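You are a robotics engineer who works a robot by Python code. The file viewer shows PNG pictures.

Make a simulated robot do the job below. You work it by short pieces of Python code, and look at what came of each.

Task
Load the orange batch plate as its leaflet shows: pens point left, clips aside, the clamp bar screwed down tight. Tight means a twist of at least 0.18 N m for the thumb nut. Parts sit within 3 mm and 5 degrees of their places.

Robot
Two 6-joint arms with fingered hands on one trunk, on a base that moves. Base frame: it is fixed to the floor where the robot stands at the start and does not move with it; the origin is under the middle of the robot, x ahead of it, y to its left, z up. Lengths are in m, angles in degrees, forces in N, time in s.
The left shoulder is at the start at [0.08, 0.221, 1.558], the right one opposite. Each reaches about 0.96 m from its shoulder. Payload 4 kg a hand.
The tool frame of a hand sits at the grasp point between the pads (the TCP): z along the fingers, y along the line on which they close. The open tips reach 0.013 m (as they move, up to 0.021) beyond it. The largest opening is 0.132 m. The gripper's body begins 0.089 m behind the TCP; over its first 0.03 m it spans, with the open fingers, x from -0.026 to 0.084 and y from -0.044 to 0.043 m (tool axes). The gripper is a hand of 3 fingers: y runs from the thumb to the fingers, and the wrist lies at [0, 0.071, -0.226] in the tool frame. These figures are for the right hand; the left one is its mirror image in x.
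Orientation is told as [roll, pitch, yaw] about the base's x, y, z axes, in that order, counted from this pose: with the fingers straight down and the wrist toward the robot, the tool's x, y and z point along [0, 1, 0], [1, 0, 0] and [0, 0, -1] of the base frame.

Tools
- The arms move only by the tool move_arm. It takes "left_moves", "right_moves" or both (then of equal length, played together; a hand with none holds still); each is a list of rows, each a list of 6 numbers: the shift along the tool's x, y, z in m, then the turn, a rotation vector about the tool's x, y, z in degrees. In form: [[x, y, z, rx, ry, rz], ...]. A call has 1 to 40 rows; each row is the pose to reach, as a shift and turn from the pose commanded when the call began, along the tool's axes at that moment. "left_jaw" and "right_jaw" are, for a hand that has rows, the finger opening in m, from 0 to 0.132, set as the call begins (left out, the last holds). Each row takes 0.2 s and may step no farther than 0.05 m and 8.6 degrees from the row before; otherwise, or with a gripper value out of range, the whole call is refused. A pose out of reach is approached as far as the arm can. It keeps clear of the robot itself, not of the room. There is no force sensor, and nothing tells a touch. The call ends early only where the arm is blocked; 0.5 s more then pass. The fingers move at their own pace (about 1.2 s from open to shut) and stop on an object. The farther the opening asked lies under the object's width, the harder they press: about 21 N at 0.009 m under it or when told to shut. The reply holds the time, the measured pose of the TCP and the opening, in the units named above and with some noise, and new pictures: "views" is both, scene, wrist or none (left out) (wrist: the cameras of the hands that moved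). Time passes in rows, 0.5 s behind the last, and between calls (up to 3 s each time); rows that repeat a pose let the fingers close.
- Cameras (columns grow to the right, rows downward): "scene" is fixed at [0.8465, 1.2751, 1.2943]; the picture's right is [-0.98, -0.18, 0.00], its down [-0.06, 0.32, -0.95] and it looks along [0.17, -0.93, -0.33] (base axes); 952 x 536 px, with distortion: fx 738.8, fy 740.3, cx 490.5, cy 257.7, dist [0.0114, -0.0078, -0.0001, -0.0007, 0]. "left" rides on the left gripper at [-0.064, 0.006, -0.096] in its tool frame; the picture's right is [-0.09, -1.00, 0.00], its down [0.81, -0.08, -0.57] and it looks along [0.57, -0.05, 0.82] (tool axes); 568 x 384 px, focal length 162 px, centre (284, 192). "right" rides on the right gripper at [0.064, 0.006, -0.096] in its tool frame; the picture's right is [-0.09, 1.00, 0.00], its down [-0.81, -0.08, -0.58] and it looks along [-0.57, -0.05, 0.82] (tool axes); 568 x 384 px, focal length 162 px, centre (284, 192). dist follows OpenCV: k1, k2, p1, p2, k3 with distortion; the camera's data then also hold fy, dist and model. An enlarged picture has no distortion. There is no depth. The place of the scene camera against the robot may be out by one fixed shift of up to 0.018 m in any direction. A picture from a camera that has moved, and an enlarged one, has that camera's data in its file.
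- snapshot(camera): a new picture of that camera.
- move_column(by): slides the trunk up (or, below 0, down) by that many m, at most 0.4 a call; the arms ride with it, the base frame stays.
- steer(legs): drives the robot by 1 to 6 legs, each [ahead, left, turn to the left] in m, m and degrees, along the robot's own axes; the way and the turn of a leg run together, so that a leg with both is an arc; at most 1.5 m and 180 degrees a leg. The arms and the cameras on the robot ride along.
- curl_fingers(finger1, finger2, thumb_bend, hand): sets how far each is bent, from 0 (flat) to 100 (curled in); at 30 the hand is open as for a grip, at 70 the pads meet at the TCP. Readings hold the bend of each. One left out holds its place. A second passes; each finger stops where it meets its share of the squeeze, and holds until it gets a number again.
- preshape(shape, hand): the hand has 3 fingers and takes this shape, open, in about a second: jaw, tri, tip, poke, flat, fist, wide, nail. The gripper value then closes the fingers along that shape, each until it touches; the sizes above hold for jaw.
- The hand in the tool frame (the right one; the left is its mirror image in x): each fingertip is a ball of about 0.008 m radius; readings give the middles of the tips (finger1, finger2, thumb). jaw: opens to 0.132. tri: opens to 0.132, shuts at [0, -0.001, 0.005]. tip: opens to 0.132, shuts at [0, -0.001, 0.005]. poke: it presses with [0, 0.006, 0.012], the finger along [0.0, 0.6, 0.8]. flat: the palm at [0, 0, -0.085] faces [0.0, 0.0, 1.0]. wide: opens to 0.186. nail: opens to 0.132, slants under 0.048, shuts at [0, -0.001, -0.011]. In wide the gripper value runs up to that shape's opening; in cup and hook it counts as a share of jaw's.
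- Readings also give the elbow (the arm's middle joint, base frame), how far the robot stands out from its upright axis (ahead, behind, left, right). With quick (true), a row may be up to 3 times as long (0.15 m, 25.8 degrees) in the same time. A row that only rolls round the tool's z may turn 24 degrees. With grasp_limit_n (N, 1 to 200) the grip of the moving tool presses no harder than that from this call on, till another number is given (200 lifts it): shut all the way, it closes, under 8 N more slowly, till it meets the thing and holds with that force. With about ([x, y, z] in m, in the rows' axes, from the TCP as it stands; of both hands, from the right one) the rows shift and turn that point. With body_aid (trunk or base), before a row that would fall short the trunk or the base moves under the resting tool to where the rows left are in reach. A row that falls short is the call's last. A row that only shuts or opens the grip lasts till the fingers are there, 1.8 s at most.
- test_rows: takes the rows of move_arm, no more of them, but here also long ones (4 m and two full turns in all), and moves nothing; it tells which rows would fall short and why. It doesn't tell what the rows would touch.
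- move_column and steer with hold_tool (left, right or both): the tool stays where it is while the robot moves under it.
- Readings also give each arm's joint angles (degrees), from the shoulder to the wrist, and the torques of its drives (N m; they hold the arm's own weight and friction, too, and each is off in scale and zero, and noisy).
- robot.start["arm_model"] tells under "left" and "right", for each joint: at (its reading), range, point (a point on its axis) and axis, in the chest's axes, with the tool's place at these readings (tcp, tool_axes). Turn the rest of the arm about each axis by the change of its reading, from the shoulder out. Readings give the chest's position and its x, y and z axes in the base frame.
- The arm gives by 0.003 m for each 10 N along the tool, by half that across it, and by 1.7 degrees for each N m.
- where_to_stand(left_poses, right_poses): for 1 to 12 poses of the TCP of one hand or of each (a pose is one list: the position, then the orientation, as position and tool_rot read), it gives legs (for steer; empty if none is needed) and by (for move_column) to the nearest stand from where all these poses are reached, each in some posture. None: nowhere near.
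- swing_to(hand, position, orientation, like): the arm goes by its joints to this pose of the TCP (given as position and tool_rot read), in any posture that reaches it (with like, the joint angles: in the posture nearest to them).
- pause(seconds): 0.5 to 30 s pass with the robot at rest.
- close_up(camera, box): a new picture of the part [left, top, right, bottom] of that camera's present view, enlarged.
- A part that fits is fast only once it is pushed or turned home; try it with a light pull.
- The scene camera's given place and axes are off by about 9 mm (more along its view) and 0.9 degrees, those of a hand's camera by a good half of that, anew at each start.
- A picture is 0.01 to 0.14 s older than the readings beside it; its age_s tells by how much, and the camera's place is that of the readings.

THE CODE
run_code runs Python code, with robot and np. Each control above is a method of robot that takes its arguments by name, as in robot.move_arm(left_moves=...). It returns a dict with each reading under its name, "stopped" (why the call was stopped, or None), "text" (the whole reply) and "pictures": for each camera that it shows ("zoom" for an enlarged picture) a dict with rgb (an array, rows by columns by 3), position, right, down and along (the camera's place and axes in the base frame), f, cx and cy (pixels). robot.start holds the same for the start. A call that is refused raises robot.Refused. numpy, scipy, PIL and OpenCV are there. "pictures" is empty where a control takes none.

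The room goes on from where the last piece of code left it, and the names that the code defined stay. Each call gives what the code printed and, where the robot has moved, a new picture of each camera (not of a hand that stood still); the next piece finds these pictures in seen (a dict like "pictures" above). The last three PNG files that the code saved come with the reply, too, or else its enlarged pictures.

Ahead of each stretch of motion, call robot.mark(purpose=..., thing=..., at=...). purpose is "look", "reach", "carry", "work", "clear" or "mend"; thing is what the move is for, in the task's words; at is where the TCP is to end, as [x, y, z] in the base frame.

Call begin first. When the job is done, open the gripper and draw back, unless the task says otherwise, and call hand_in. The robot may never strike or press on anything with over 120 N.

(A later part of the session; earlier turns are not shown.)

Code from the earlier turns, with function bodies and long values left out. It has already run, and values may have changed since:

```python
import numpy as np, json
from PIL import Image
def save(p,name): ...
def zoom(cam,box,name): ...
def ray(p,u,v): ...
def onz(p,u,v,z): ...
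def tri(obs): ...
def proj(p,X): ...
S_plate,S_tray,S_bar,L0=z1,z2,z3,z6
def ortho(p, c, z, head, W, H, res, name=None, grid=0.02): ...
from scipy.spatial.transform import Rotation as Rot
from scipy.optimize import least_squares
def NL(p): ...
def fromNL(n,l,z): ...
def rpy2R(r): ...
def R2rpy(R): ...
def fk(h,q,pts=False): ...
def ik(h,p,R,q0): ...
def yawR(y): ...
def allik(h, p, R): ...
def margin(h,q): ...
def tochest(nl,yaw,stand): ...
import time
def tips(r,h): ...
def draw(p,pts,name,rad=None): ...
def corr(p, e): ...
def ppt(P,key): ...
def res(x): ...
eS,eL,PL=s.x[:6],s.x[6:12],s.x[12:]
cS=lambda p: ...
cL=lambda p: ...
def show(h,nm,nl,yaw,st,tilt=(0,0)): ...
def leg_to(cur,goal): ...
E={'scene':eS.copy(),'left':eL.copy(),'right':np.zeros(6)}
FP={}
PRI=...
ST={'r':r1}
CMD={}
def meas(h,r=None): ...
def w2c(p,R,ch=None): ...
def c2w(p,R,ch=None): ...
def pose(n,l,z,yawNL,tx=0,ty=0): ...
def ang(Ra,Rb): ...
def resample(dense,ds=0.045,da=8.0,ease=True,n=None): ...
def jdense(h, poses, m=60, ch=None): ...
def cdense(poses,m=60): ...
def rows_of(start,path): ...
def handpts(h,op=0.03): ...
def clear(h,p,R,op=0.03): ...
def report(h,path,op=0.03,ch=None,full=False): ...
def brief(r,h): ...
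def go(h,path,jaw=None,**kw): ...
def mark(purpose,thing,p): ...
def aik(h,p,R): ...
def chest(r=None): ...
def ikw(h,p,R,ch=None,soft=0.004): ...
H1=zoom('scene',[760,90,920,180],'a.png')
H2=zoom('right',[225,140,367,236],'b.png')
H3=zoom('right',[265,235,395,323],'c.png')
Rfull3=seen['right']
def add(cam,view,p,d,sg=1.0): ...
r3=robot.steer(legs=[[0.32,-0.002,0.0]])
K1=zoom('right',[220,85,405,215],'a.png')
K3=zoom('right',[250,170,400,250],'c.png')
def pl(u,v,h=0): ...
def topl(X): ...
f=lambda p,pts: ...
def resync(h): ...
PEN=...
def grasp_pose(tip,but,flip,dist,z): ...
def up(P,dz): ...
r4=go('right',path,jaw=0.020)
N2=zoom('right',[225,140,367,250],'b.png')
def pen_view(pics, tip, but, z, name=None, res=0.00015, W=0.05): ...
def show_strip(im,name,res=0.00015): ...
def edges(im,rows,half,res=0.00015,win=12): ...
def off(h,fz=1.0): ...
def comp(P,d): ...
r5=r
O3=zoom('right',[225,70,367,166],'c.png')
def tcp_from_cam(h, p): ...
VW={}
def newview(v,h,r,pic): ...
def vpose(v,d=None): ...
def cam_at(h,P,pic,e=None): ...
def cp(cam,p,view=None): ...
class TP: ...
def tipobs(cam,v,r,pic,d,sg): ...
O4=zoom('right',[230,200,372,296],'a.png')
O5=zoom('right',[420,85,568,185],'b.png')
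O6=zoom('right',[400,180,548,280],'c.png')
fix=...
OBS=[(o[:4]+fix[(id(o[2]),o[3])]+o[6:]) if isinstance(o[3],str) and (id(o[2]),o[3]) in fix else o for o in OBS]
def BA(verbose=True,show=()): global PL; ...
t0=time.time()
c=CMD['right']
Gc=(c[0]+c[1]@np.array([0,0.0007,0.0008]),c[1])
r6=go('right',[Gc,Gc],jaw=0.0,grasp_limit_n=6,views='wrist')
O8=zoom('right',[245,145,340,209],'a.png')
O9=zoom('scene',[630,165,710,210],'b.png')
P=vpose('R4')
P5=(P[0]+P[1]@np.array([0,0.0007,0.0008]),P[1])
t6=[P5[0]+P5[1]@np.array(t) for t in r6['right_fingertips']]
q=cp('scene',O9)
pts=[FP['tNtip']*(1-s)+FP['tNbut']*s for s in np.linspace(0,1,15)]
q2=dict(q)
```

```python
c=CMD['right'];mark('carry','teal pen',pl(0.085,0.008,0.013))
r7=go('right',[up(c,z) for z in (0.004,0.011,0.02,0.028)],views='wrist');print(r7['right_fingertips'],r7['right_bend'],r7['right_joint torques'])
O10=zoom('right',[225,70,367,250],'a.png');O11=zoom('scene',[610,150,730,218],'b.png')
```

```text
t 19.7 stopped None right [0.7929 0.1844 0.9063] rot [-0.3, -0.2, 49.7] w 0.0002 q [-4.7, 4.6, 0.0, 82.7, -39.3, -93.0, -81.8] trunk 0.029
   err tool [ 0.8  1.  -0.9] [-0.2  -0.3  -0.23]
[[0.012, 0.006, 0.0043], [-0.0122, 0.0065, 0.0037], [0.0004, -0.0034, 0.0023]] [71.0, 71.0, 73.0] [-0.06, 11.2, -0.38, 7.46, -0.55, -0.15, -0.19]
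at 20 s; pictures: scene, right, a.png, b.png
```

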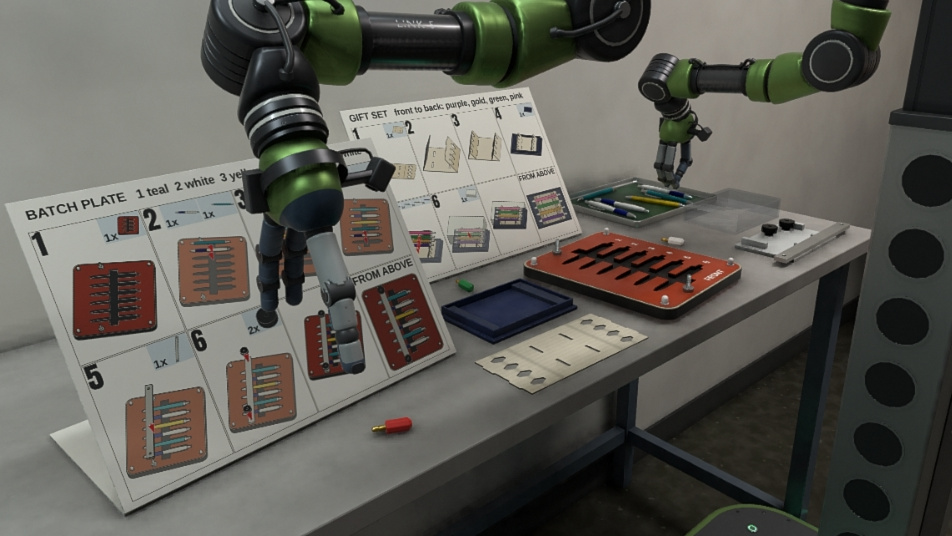

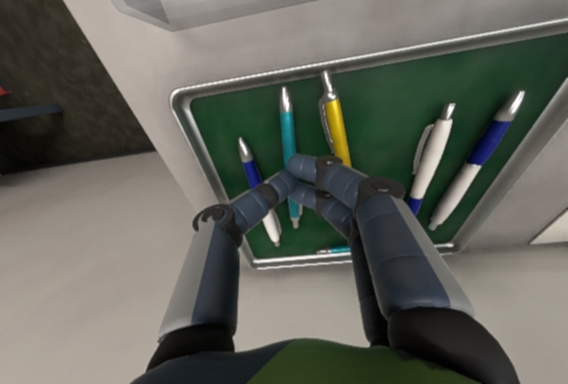

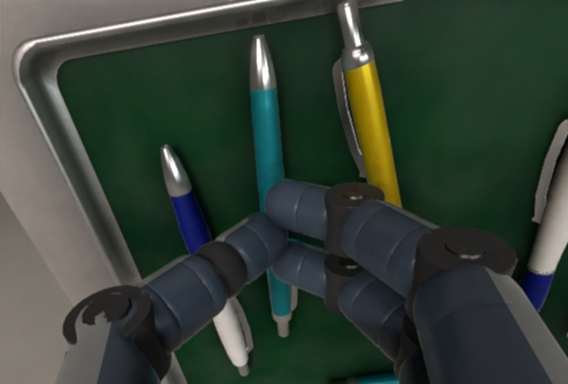

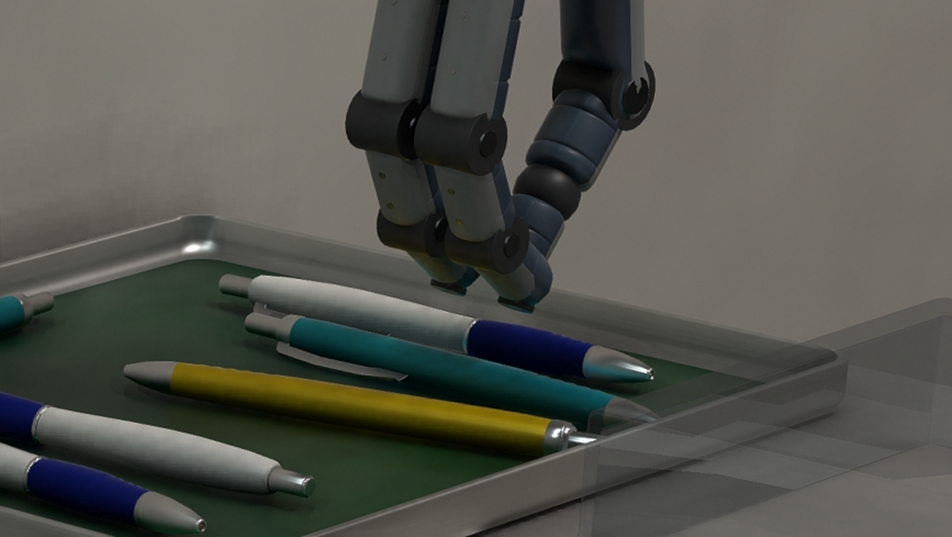

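```python
ch=chest(r3)
for n,rr,cz in [('r3',r3,0.9872),('r4',r4,0.9135),('r5',r5,0.8782),('r6',r6,0.8774),('r7',r7,0.9054)]:
    p,R=c2w(*fk('right',rr['right_joint angles']),ch);print(n,'cmd',cz,'fk',NL(p),'read',NL(meas('right',rr)[0]),'chest',NL(np.array(rr['chest position'])),rr['trunk travel left (down, up)'],rr['chest axes'][2])
O12=zoom('scene',[640,165,720,210],'a.png');newview('R6','right',r7,O10)
print(NL(vpose('R6')[0]),NL(tcp_from_cam('right',O10)[0]))
t7=[vpose('R6')[0]+vpose('R6')[1]@np.array(t) for t in r7['right_fingertips']];draw(cp('scene',O12),t7,'a.png',0.008)
im,bk=pen_view([cp('right',O10,'R6')],*PEN['tealN'],0.8705);show_strip(im,'b.png')
```

```text
r3 cmd 0.9872 fk [0.7726 0.1804 0.9888] read [0.7731 0.1802 0.9872] chest [0.3138 0.4437 1.5584] [-0.811, 0.029] [0.003, -0.0002, 1.0]
r4 cmd 0.9135 fk [0.7932 0.1863 0.9154] read [0.7932 0.187  0.9147] chest [0.3108 0.4447 1.5597] [-0.811, 0.029] [0.0022, 0.0005, 1.0]
r5 cmd 0.8782 fk [0.7937 0.1835 0.8808] read [0.7926 0.1845 0.8814] chest [0.3108 0.4446 1.5597] [-0.811, 0.029] [0.0022, 0.0004, 1.0]
r6 cmd 0.8774 fk [0.7932 0.1834 0.8807] read [0.7923 0.1852 0.8805] chest [0.3107 0.4449 1.5597] [-0.811, 0.029] [0.0022, 0.0006, 1.0]
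r7 cmd 0.9054 fk [0.7927 0.184  0.9079] read [0.7929 0.1844 0.9063] chest [0.3106 0.4447 1.5597] [-0.811, 0.029] [0.0021, 0.0005, 1.0]
[0.7935 0.1852 0.9066] [0.7941 0.1861 0.9069]
at 20 s; pictures: a.png, b.png
```

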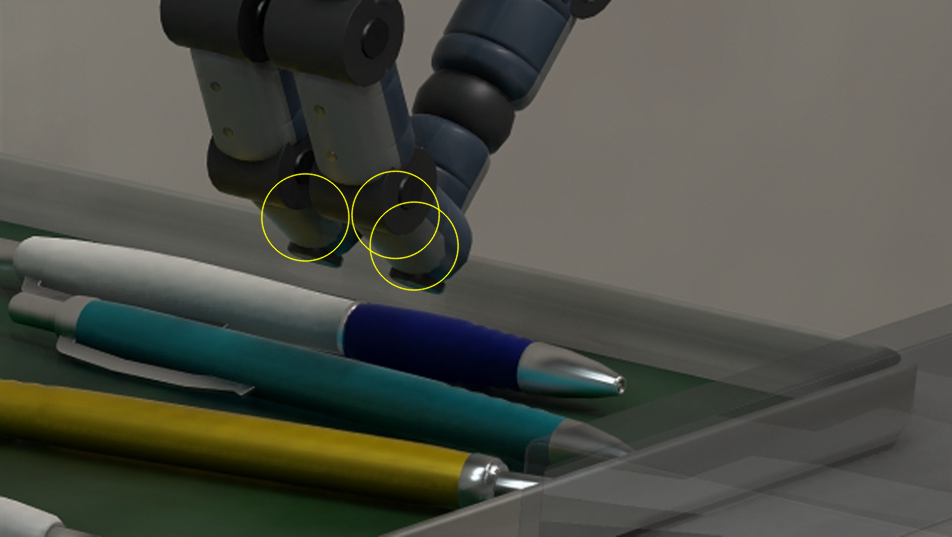

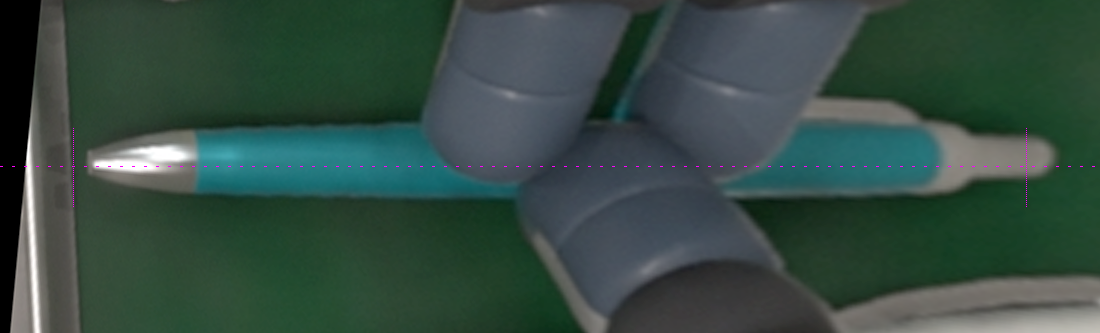

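```python
def fkw(h,r=None,ch=None):
    r=r or ST['r'];return c2w(*fk(h,r[h+'_joint angles']),ch or CH0)
CH0=chest(r3)
c=CMD['right'];base=(c[0]+[0,0,0.8736-c[0][2]],c[1])
mark('mend','teal pen',base[0])
r8=go('right',[up(base,z) for z in (0.031,0.022,0.011,0.004,0.0)],jaw=0.017,views='wrist');print('fk-cmd',(fkw('right')[0]-CMD['right'][0])*1000,r8['right_fingertips'],r8['right_joint torques'])
O13=zoom('scene',[630,165,710,210],'a.png');O14=zoom('right',[225,70,367,250],'b.png')
```

```text
t 21.8 stopped None right [0.7926 0.1816 0.8792] rot [-0.4, -0.1, 49.6] w 0.0169 q [-4.5, 5.7, 0.0, 76.4, -39.4, -88.8, -78.5] trunk 0.029
   err tool [ 0.8 -1.9 -5.6] [-0.1  -0.4  -0.13]
fk-cmd [-0.3555 -1.4166  5.2169] [[0.0125, 0.0162, 0.0053], [-0.0117, 0.0163, 0.0051], [-0.0006, -0.0168, 0.0041]] [-0.62, 9.99, -0.02, 5.28, 0.04, 0.15, -0.17]
at 22 s; pictures: scene, right, a.png, b.png
```

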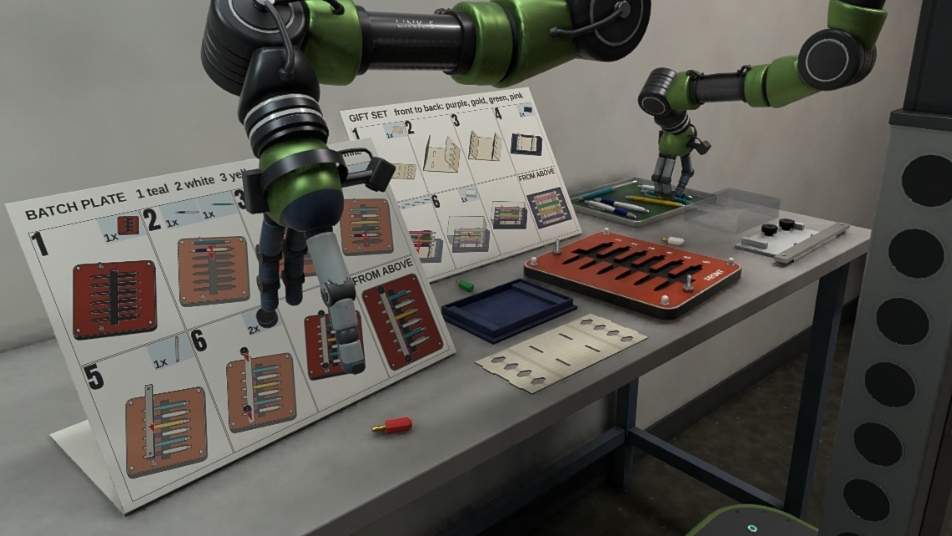

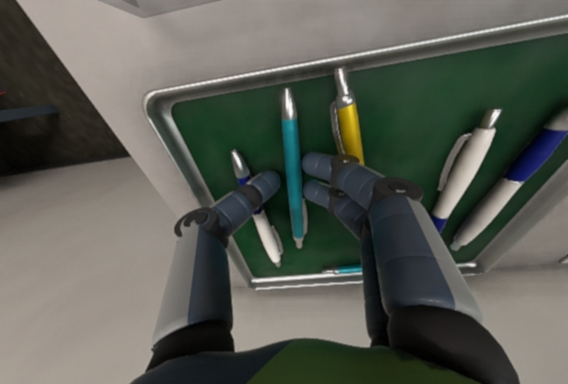

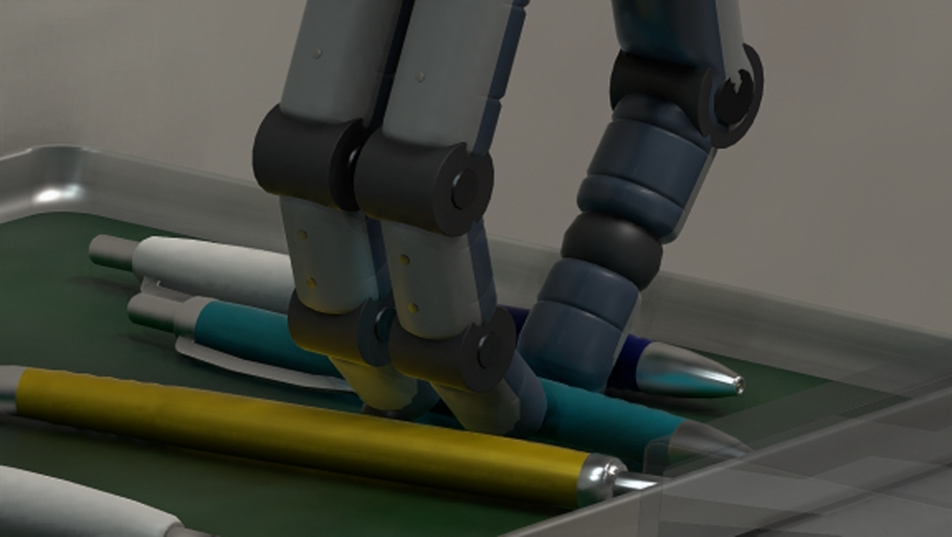

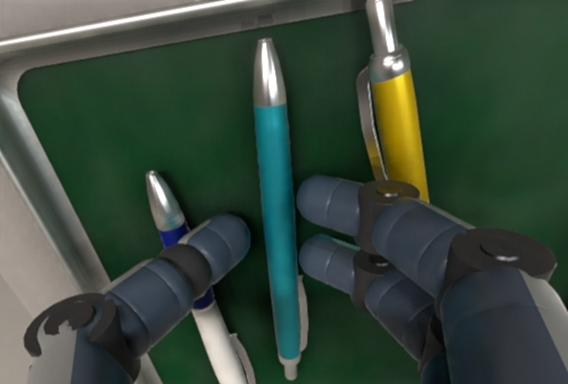

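```python
c=CMD['right'];Gc=(c[0]+c[1]@np.array([0,0.0012,-0.0012]),c[1])
r9=go('right',[Gc,Gc,Gc],jaw=0.0,grasp_limit_n=5,views='wrist');print('fk-cmd',(fkw('right')[0]-CMD['right'][0])*1000,r9['right_fingertips'],r9['right_bend'],r9['right_joint torques'])
O15=zoom('scene',[630,165,710,210],'a.png');O16=zoom('right',[245,145,340,209],'b.png')
```

```text
t 22.9 stopped None right [0.7941 0.184  0.8794] rot [-0.4, -0.1, 49.6] w 0.007 q [-4.6, 5.8, 0.0, 76.3, -39.4, -88.9, -78.4] trunk 0.029
   err tool [-0.5 -0.6 -4.6] [-0.1  -0.4  -0.13]
fk-cmd [-0.33   -2.0648  4.1699] [[0.0131, 0.0115, 0.0052], [-0.0115, 0.0114, 0.0047], [-0.0006, -0.0121, 0.0041]] [68.0, 68.0, 67.0] [-0.54, 8.61, -0.53, 4.75, 0.14, 0.07, -0.11]
at 23 s; pictures: scene, right, a.png, b.png
```

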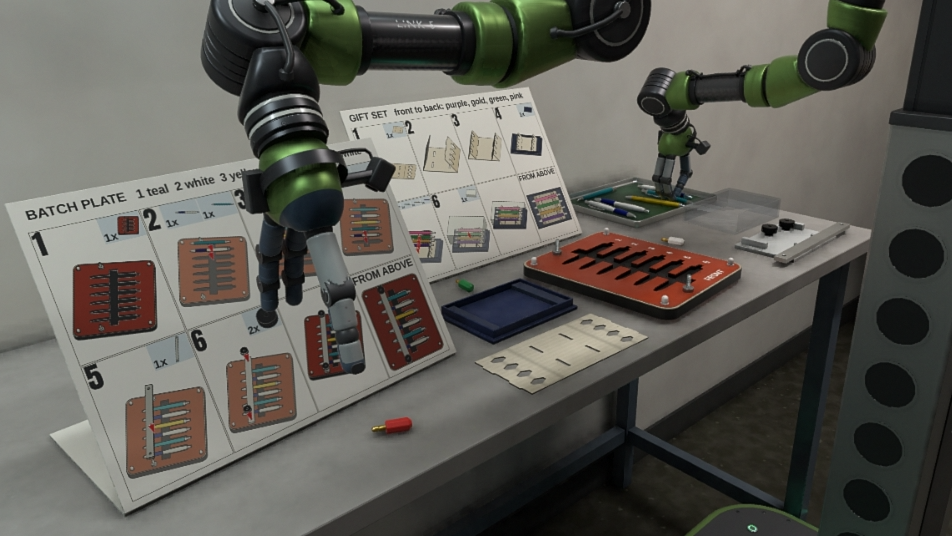

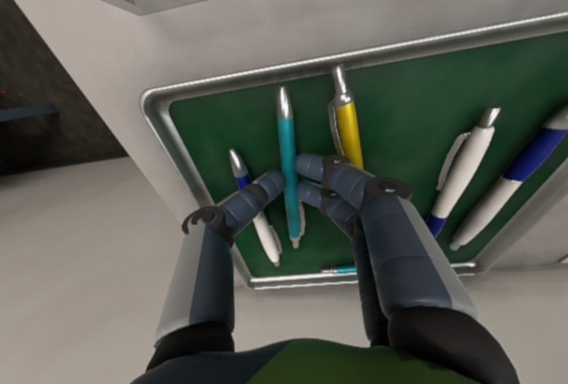

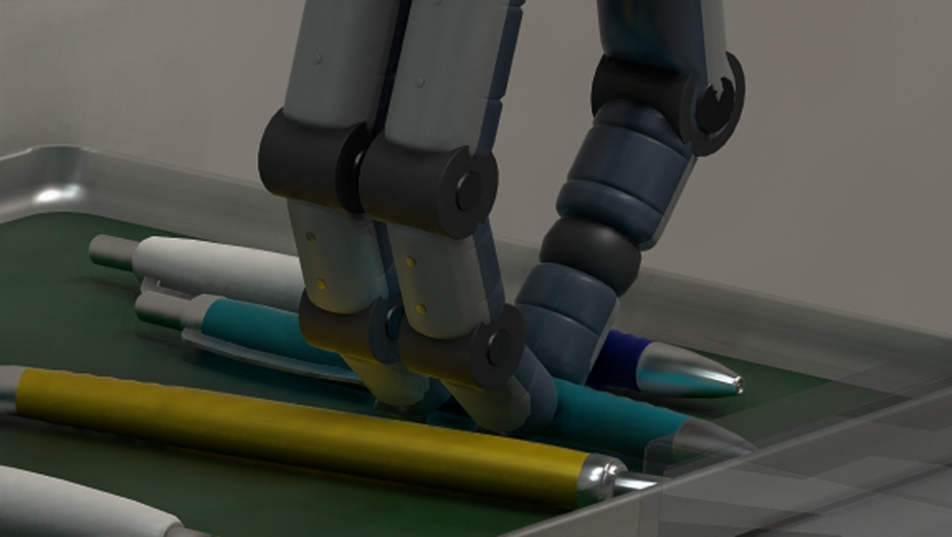

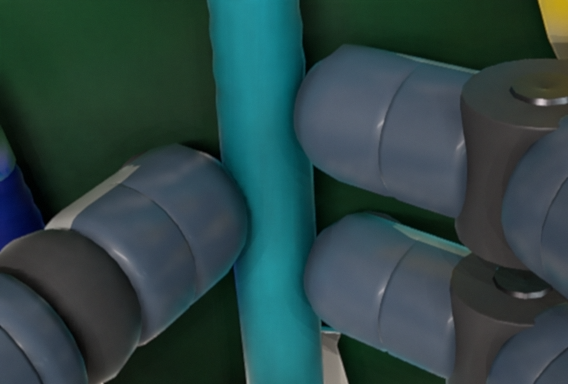

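```python
c=CMD['right'];mark('carry','teal pen',pl(0.085,0.008,0.013))
r10=go('right',[up(c,z) for z in (0.004,0.011,0.02,0.03)],views='wrist');print('fk-cmd',(fkw('right')[0]-CMD['right'][0])*1000,r10['right_fingertips'],r10['right_bend'],r10['right_joint torques'])
O10=zoom('right',[225,70,367,260],'a.png');O11=zoom('scene',[625,155,725,211],'b.png')
```

```text
t 24.4 stopped None right [0.7917 0.185  0.9066] rot [-0.3, -0.2, 49.7] w 0.0 q [-4.8, 4.4, 0.0, 82.8, -39.3, -92.9, -81.6] trunk 0.029
   err tool [ 2.1  0.2 -1.8] [-0.2  -0.3  -0.23]
fk-cmd [-1.608   1.1503  2.2427] [[0.0116, 0.0047, 0.0052], [-0.0111, 0.0044, 0.0057], [-0.0003, -0.0061, 0.0037]] [71.0, 71.0, 70.0] [-0.07, 10.7, -0.24, 7.25, -0.53, -0.15, -0.18]
at 24 s; pictures: scene, right, a.png, b.png
```

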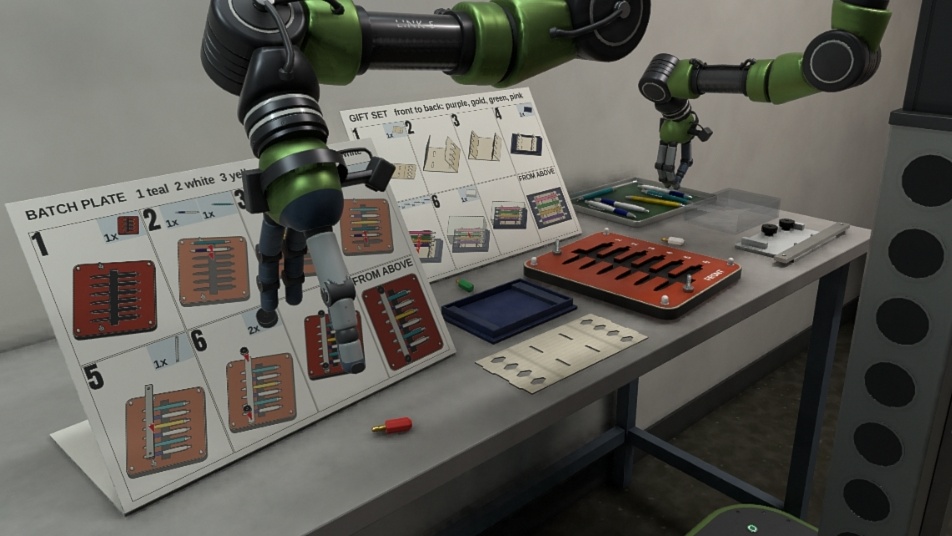

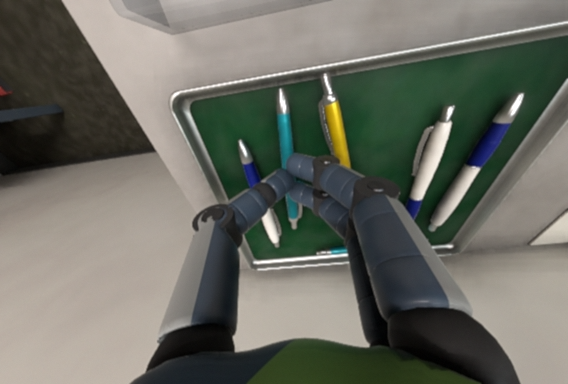

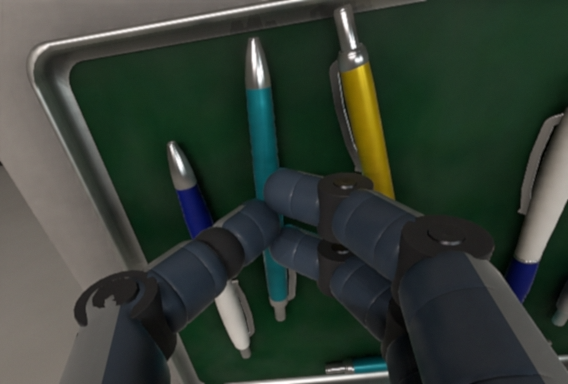

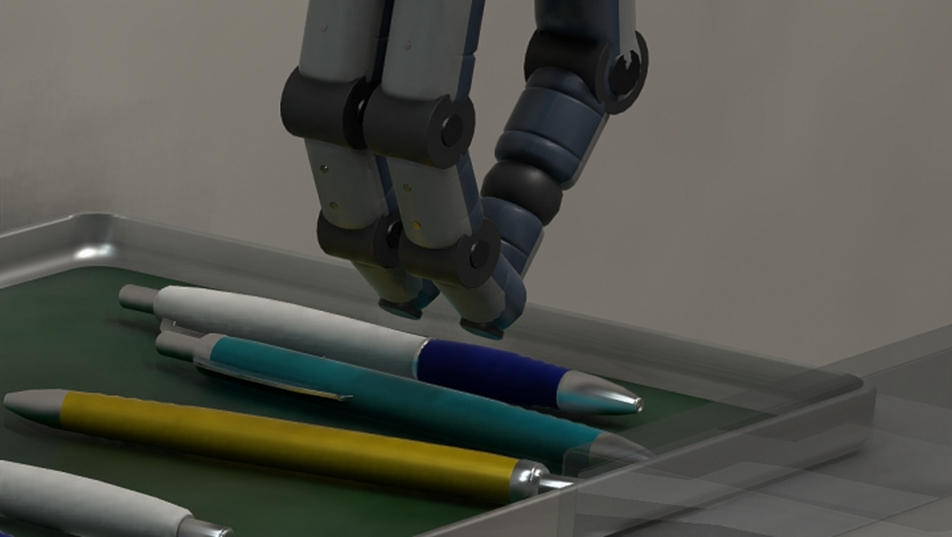

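```python
Image.fromarray(H1['rgb']).crop((260,290,640,520)).resize((1140,690),Image.BICUBIC).point(lambda v:255*(v/255)**0.6).save('a.png')
Image.fromarray(O15['rgb']).crop((260,220,680,470)).resize((1134,675),Image.BICUBIC).point(lambda v:255*(v/255)**0.6).save('b.png')
P=vpose('R1');h2=cp('right',H2,'R1');h1=cp('scene',H1);r3_=cp('right',Rfull3,'R1')
def on_tool_plane(p,u,v,P,axis,val):
    o,d=ray(p,u,v);o=P[1].T@(o-P[0]);d=P[1].T@d;return o+d*(val-o[axis])/d[axis]
print('DIP f1',on_tool_plane(h2,553,97,P,0,0.0215),'DIP f2',on_tool_plane(h2,528,233,P,0,-0.0025))
print('PIP f1',on_tool_plane(r3_,441,197,P,0,0.0225),on_tool_plane(h1,429,364,P,0,0.0225))
print('thumb IP',on_tool_plane(r3_,234,211,P,0,0.0),'thumb MP',on_tool_plane(r3_,160,239,P,0,0.011),on_tool_plane(h1,586,299,P,0,0.011))
print('nail f1',[on_tool_plane(h1,*q,P,0,x) for q,x in [((455,491),0.017),((421,488),0.007)]])
```

```text
DIP f1 [ 0.0215  0.0383 -0.0207] DIP f2 [-0.0025  0.0394 -0.0191]
PIP f1 [ 0.0225  0.0531 -0.0525] [ 0.0225  0.0585 -0.0487]
thumb IP [ 0.     -0.0362 -0.026 ] thumb MP [ 0.011  -0.0586 -0.0539] [ 0.011  -0.0631 -0.0505]
nail f1 [array([ 0.017 ,  0.0171, -0.0033]), array([ 0.007 ,  0.0179, -0.0026])]
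at 24 s; pictures: a.png, b.png
```

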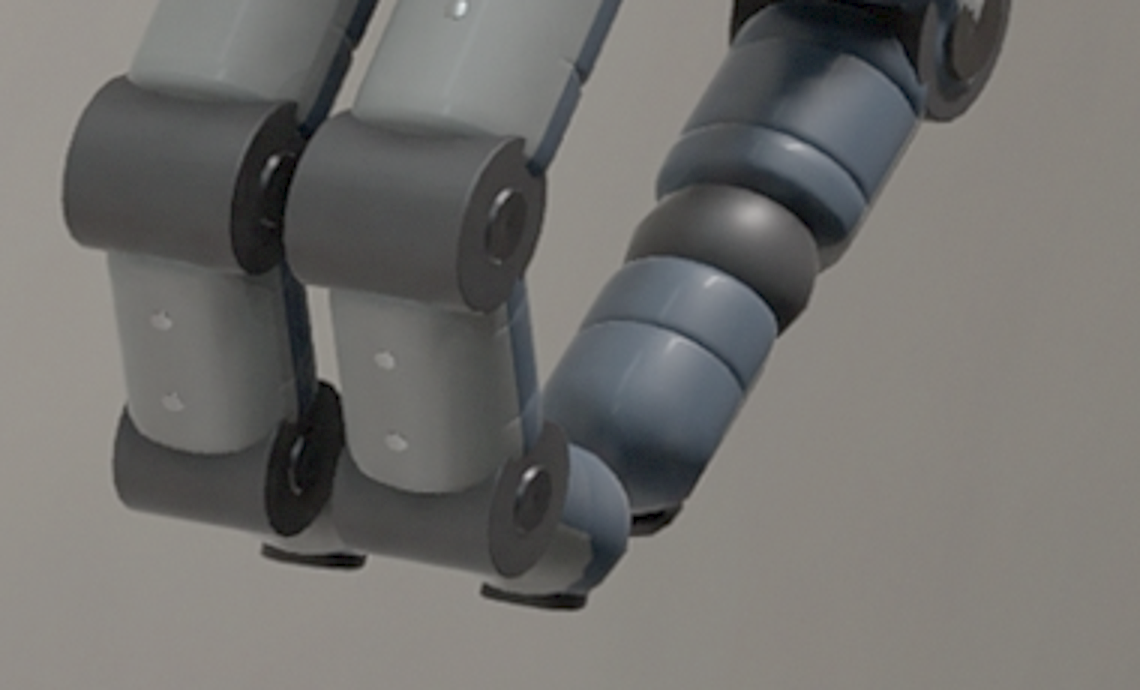

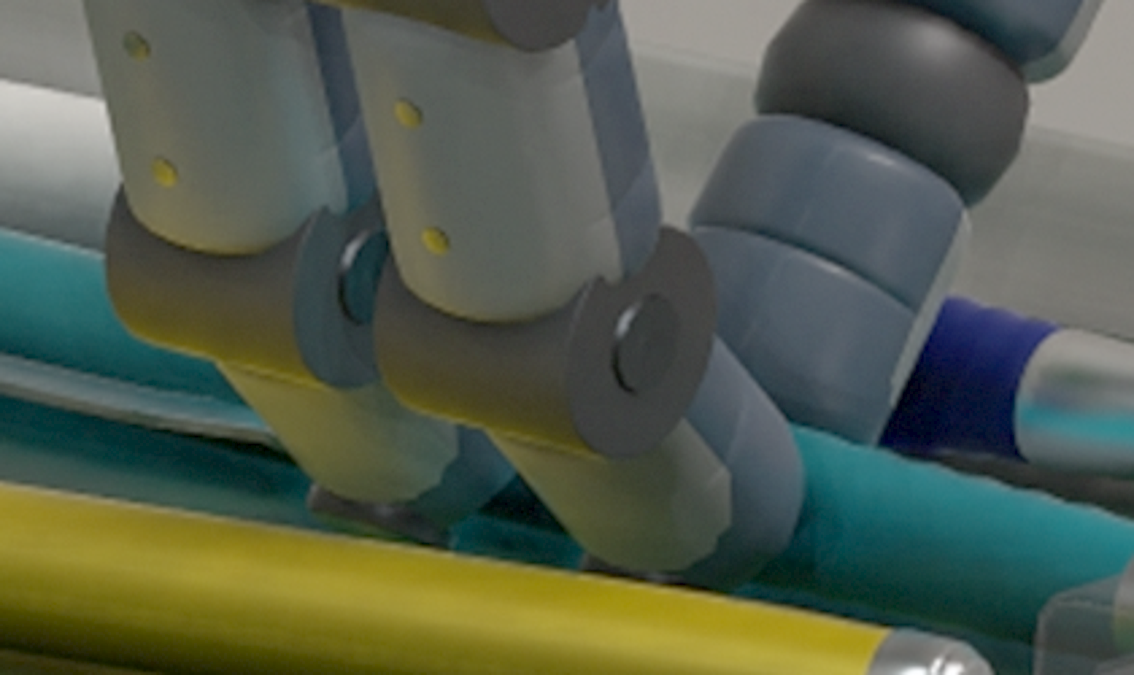

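```python
BZ=0.0016
def now(h='right'):
    # best guess of the pose in 'command coordinates' (xy as commanded, true z, measured tilt)
    return CMD[h][0]+[0,0,BZ],meas(h)[1]
def fit_pen(pics,tip,but,z,rows,half,name='a.png',win=14):
    for it in range(2):
        im,bk=pen_view(pics,tip,but,z);e=edges(im,rows,half,win=win if it==0 else 8)
        w=np.abs(e[:,2]-np.median(e[:,2]))<1.6;k=np.polyfit(e[w,0],e[w,1],1);c=im.shape[1]/2
        tip,but=[bk(c+np.polyval(k,y)/0.15,y) for y in (550-473,550+473)]
    im,bk=pen_view(pics,tip,but,z);show_strip(im,name);print(e.round(1).tolist())
    return tip,but,bk
Q1=zoom('right',[240,70,340,165],'b.png');Q2=zoom('right',[240,180,340,250],'c.png')
P=now();pics=[cam_at('right',P,x) for x in (Q1,Q2,O10)]
tip,but,bk=fit_pen(pics,*PEN['tealN'],0.8705,[220,260,300,340,380,400,960,975,990][:6],0.005)
```

```text
[[220.0, -0.1, 9.6], [260.0, -0.1, 10.0], [300.0, -0.1, 10.3], [340.0, -0.2, 10.6], [380.0, -0.2, 10.6], [400.0, -0.2, 11.2]]
at 24 s; pictures: b.png, c.png, a.png
```

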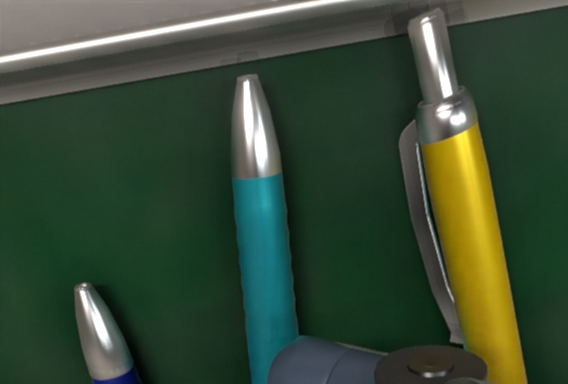

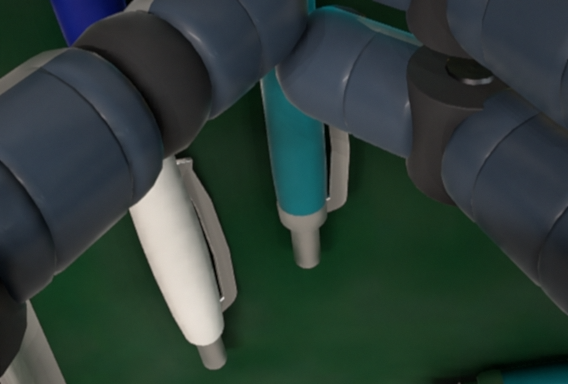

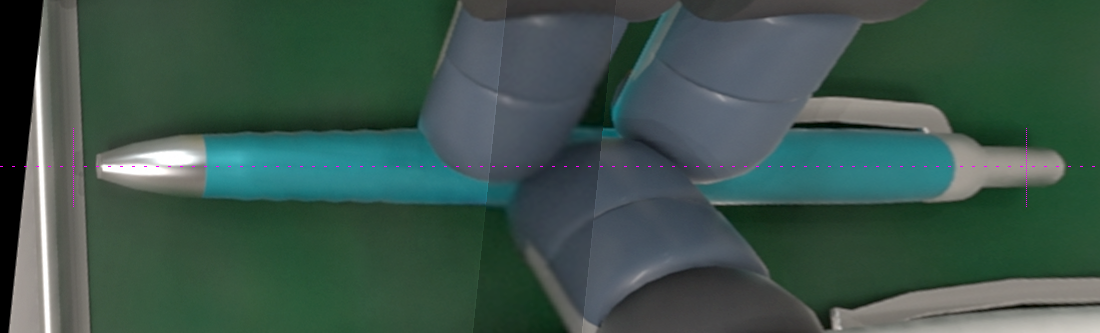

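```python
tip,but=bk(166.5,96),bk(166,1045);PEN['tealN']=(tip,but)
G=grasp_pose(tip,but,False,0.058,0.859)
mark('mend','teal pen',G[0])
r=robot.preshape(shape='nail',hand='right')
c=CMD['right'];hov=(np.r_[G[0][:2],c[0][2]-0.002],G[1])
r11=go('right',[c]*4+[hov,up(G,0.036),up(G,0.024),up(G,0.013),up(G,0.005),G],jaw=0.019,grasp_limit_n=200,views='wrist');print('fk-cmd',(fkw('right')[0]-CMD['right'][0])*1000,r11['right_fingertips'],r11['right_joint torques'])
O13=zoom('scene',[625,160,715,211],'a.png');O14=zoom('right',[225,70,367,260],'b.png')
```

```text
t 29.8 stopped None right [0.793  0.1815 0.861 ] rot [0.0, -0.1, 50.2] w 0.0187 q [-4.3, 6.5, 0.0, 72.5, -39.5, -86.1, -77.2] trunk 0.029
   err tool [ 2.  -1.2 -2. ] [-0.1   0.   -0.14]
fk-cmd [-1.7408 -0.9649  2.9246] [[0.0118, 0.0171, -0.0109], [-0.0123, 0.0176, -0.0097], [-0.0001, -0.0191, -0.0131]] [-1.0, 10.68, -0.42, 5.5, 0.12, 0.32, 0.03]
at 30 s; pictures: scene, right, a.png, b.png
```

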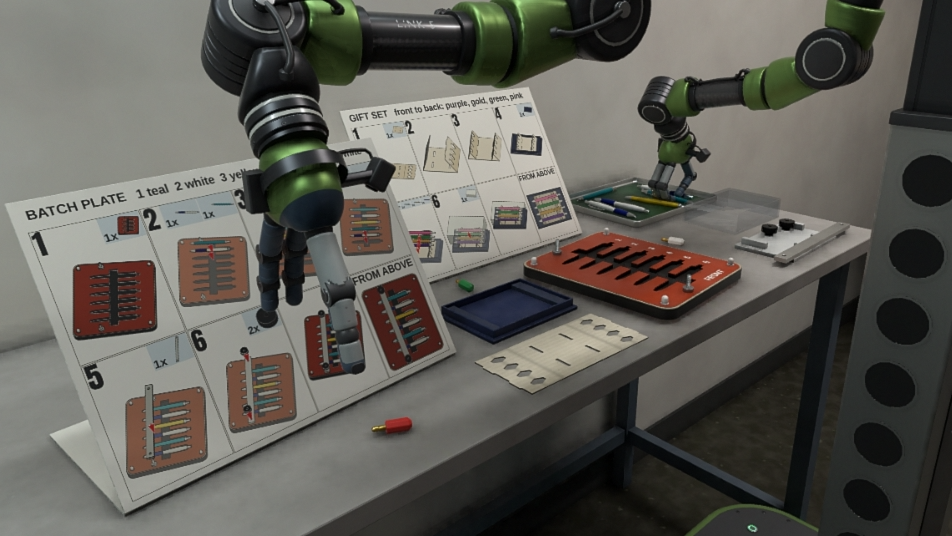

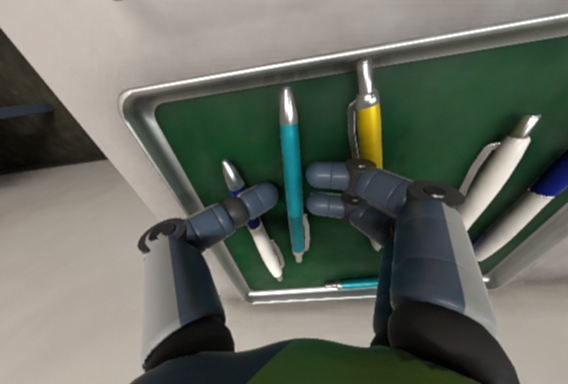

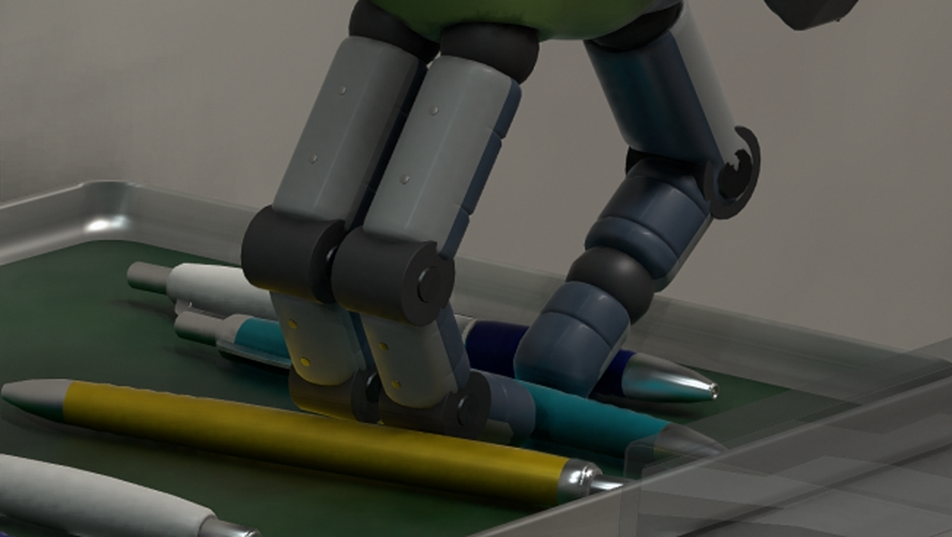

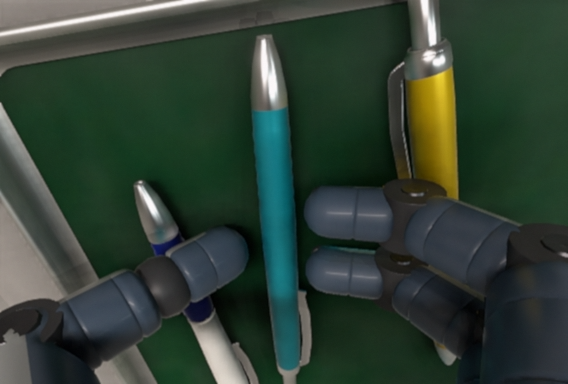

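```python
def jac(h,q):
    p,R=fk(h,q);J=[]
    for i in (0,1,3,4,5,6):
        qq=np.array(q,float);qq[i]+=0.01;p2,R2=fk(h,qq);J.append(np.r_[R.T@(p2-p),Rot.from_matrix(R.T@R2).as_rotvec()]/np.radians(0.01))
    return np.array(J)
SIG=np.array([0.35,0.4,0.25,0.04,0.05,0.04])
def wrench(h,r,r0,at=(0,0,0)):
    dt=(np.array(r[h+'_joint torques'])-np.array(r0[h+'_joint torques']))[[0,1,3,4,5,6]];J=jac(h,r[h+'_joint angles'])
    A=J[:,:3]+np.cross(J[:,3:],np.array(at))
    F=np.linalg.lstsq(-A/SIG[:,None],dt/SIG,rcond=None)[0];W=np.linalg.solve(-J,dt)
    return F.round(1),((-A@F-dt)/SIG).round(1),W.round(2)
for n,rr in (('r8',r8),('r9',r9),('r11',r11)):
    for at in [(0,0,0.0),(0,0.017,0),(0.012,0.04,-0.012),(0,-0.03,-0.012)]: print(n,at,*wrench('right',rr,r5,at))
Q3=zoom('right',[290,130,410,230],'a.png');Q4=zoom('right',[190,140,310,240],'b.png')
```

```text
r8 (0, 0, 0.0) [ 0.4 -1.3 -4.5] [ 0.8 -1.7  1.5  0.1  0.4 -0.2] [ 3.54 -2.5  -6.44 -0.41 -0.71 -0.24]
r8 (0, 0.017, 0) [ 0.5 -1.6 -4.6] [ 0.5 -1.7  1.4  0.1  0.3 -0. ] [ 3.54 -2.5  -6.44 -0.41 -0.71 -0.24]
r8 (0.012, 0.04, -0.012) [ 0.2 -2.2 -4.5] [-0.1 -1.8  1.5  0.  -0.3  0.8] [ 3.54 -2.5  -6.44 -0.41 -0.71 -0.24]
r8 (0, -0.03, -0.012) [ 0.4 -0.9 -4.3] [ 1.3 -1.6  1.8  0.2  0.4 -0.6] [ 3.54 -2.5  -6.44 -0.41 -0.71 -0.24]
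r9 (0, 0, 0.0) [ 0.2 -1.1 -6.4] [ 0.9 -0.7  0.8 -0.   1.3 -2.3] [ 1.45 -2.28 -7.41 -0.35 -0.27 -0.2 ]
r9 (0, 0.017, 0) [ 0.2 -1.5 -6.6] [ 0.4 -0.7  0.6 -0.1  1.4 -2.1] [ 1.45 -2.28 -7.41 -0.35 -0.27 -0.2 ]
r9 (0.012, 0.04, -0.012) [-0.1 -2.3 -6.6] [-0.5 -0.8  0.6 -0.2  1.  -1.1] [ 1.45 -2.28 -7.41 -0.35 -0.27 -0.2 ]
r9 (0, -0.03, -0.012) [ 0.1 -0.4 -6.1] [ 1.6 -0.6  1.1  0.2  0.9 -2.6] [ 1.45 -2.28 -7.41 -0.35 -0.27 -0.2 ]
r11 (0, 0, 0.0) [ 1.4 -1.8 -4.7] [ 1.3 -1.9  1.8 -0.   1.8 -3.1] [ 5.   -3.73 -7.29 -0.65 -0.8  -0.41]
r11 (0, 0.017, 0) [ 1.5 -2.1 -4.8] [ 1.  -1.9  1.7 -0.1  1.8 -2.4] [ 5.   -3.73 -7.29 -0.65 -0.8  -0.41]
r11 (0.012, 0.04, -0.012) [ 1.3 -2.7 -4.9] [ 0.5 -2.   1.7  0.   1.  -0.9] [ 5.   -3.73 -7.29 -0.65 -0.8  -0.41]
r11 (0, -0.03, -0.012) [ 1.3 -1.4 -4.3] [ 1.6 -1.8  2.1  0.1  1.6 -4.3] [ 5.   -3.73 -7.29 -0.65 -0.8  -0.41]
at 30 s; pictures: a.png, b.png
```

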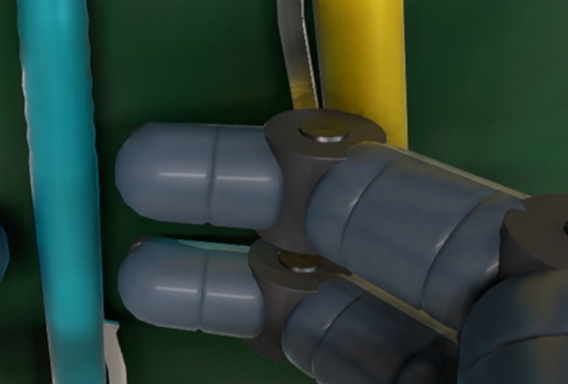

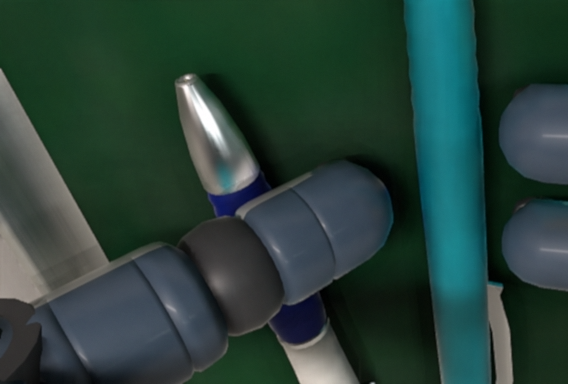

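```python
c=CMD['right'];Gc=(c[0]+c[1]@np.array([0,0.0004,0.0008]),c[1])
r12=go('right',[Gc,Gc,Gc],jaw=0.0,grasp_limit_n=5,views='wrist');print('fk-cmd',(fkw('right')[0]-CMD['right'][0])*1000,r12['right_fingertips'],r12['right_bend'],r12['right_joint torques'])
print(wrench('right',r12,r5))
O15=zoom('scene',[630,165,710,210],'a.png');O16=zoom('right',[235,150,355,260],'b.png')
```

```text
t 31.2 stopped None right [0.7936 0.1827 0.8605] rot [-0.3, -0.1, 50.3] w 0.0094 q [-4.5, 6.6, 0.0, 72.1, -39.6, -85.9, -76.8] trunk 0.029
   err tool [ 1.4 -0.4 -2.3] [-0.1  -0.3  -0.24]
fk-cmd [-0.9786 -0.7315  2.2562] [[0.0121, 0.0113, -0.0116], [-0.0122, 0.0095, -0.0115], [0.0, -0.0132, -0.0142]] [73.0, 73.0, 53.0] [-0.36, 9.39, -0.33, 4.86, 0.16, 0.06, -0.17]
(array([-0. , -1.5, -5.4]), array([-0.1, -1.9,  1.5, -0.2,  1. , -1.3]), array([ 3.54, -2.03, -7.74, -0.3 , -0.81, -0.32]))
at 31 s; pictures: scene, right, a.png, b.png
```

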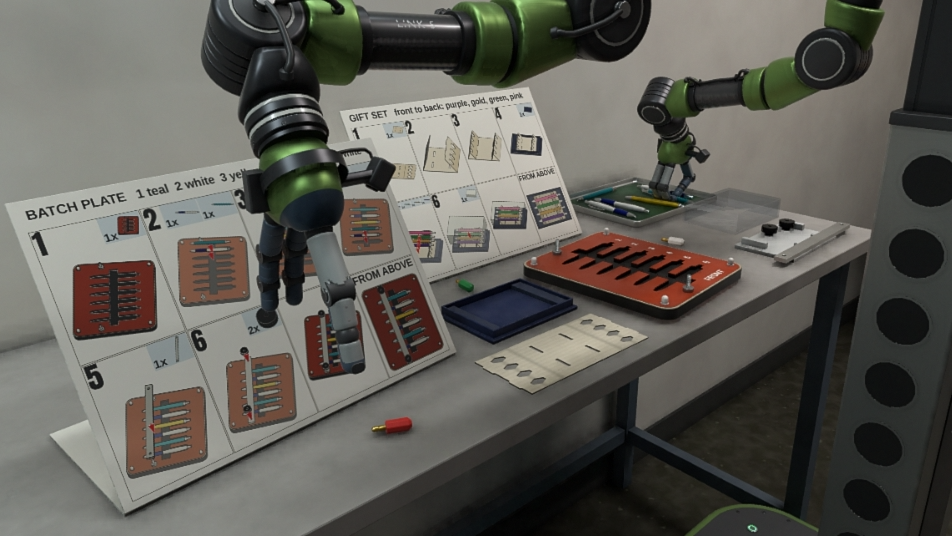

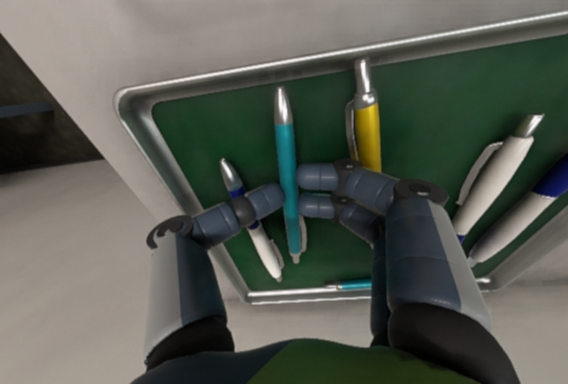

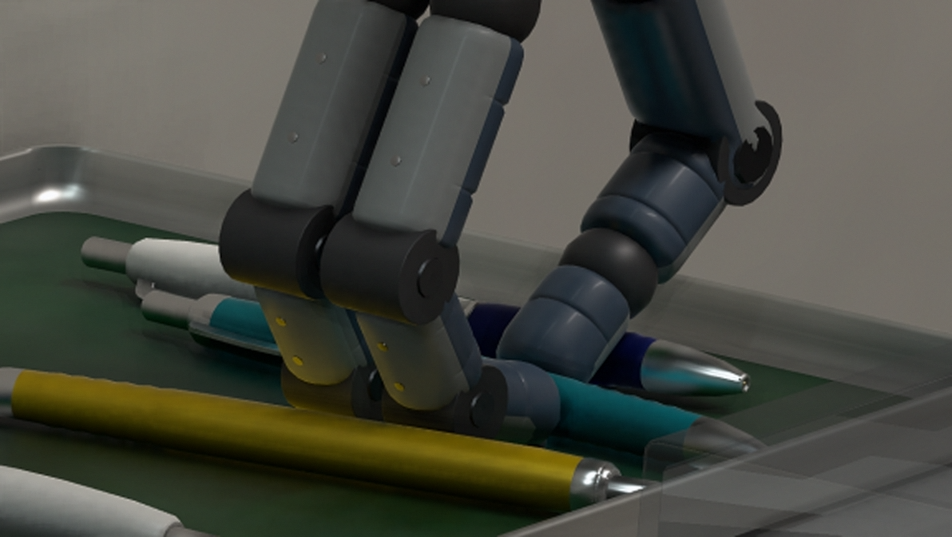

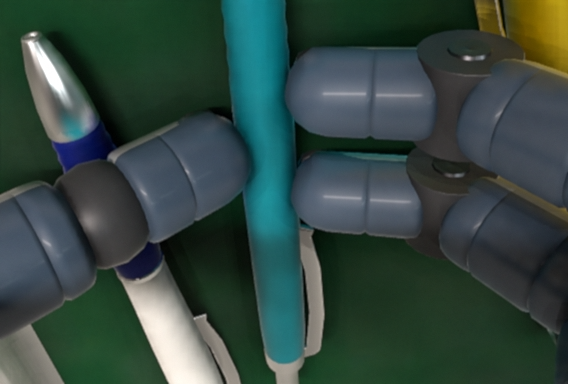

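```python
c=CMD['right'];mark('carry','teal pen',pl(0.085,0.008,0.0))
r13=go('right',[up(c,z) for z in (0.004,0.010,0.018,0.026)],views='wrist');print('fk-cmd',(fkw('right')[0]-CMD['right'][0])*1000,r13['right_fingertips'],r13['right_bend'],r13['right_joint torques'])
O10=zoom('right',[225,70,367,280],'a.png');O11=zoom('scene',[625,155,725,211],'b.png')
```

```text
t 32.5 stopped None right [0.7939 0.1834 0.8852] rot [-0.1, -0.2, 50.4] w 0.0087 q [-4.6, 5.4, 0.0, 77.9, -39.3, -89.6, -79.7] trunk 0.029
   err tool [ 1.2  0.3 -1. ] [-0.2  -0.1  -0.34]
fk-cmd [-0.9456  0.9534  1.0929] [[0.0121, 0.0113, -0.0116], [-0.0122, 0.0095, -0.0115], [-0.0001, -0.0137, -0.0134]] [73.0, 73.0, 54.0] [-0.14, 10.85, -0.08, 7.17, -0.58, -0.19, -0.22]
at 33 s; pictures: scene, right, a.png, b.png
```

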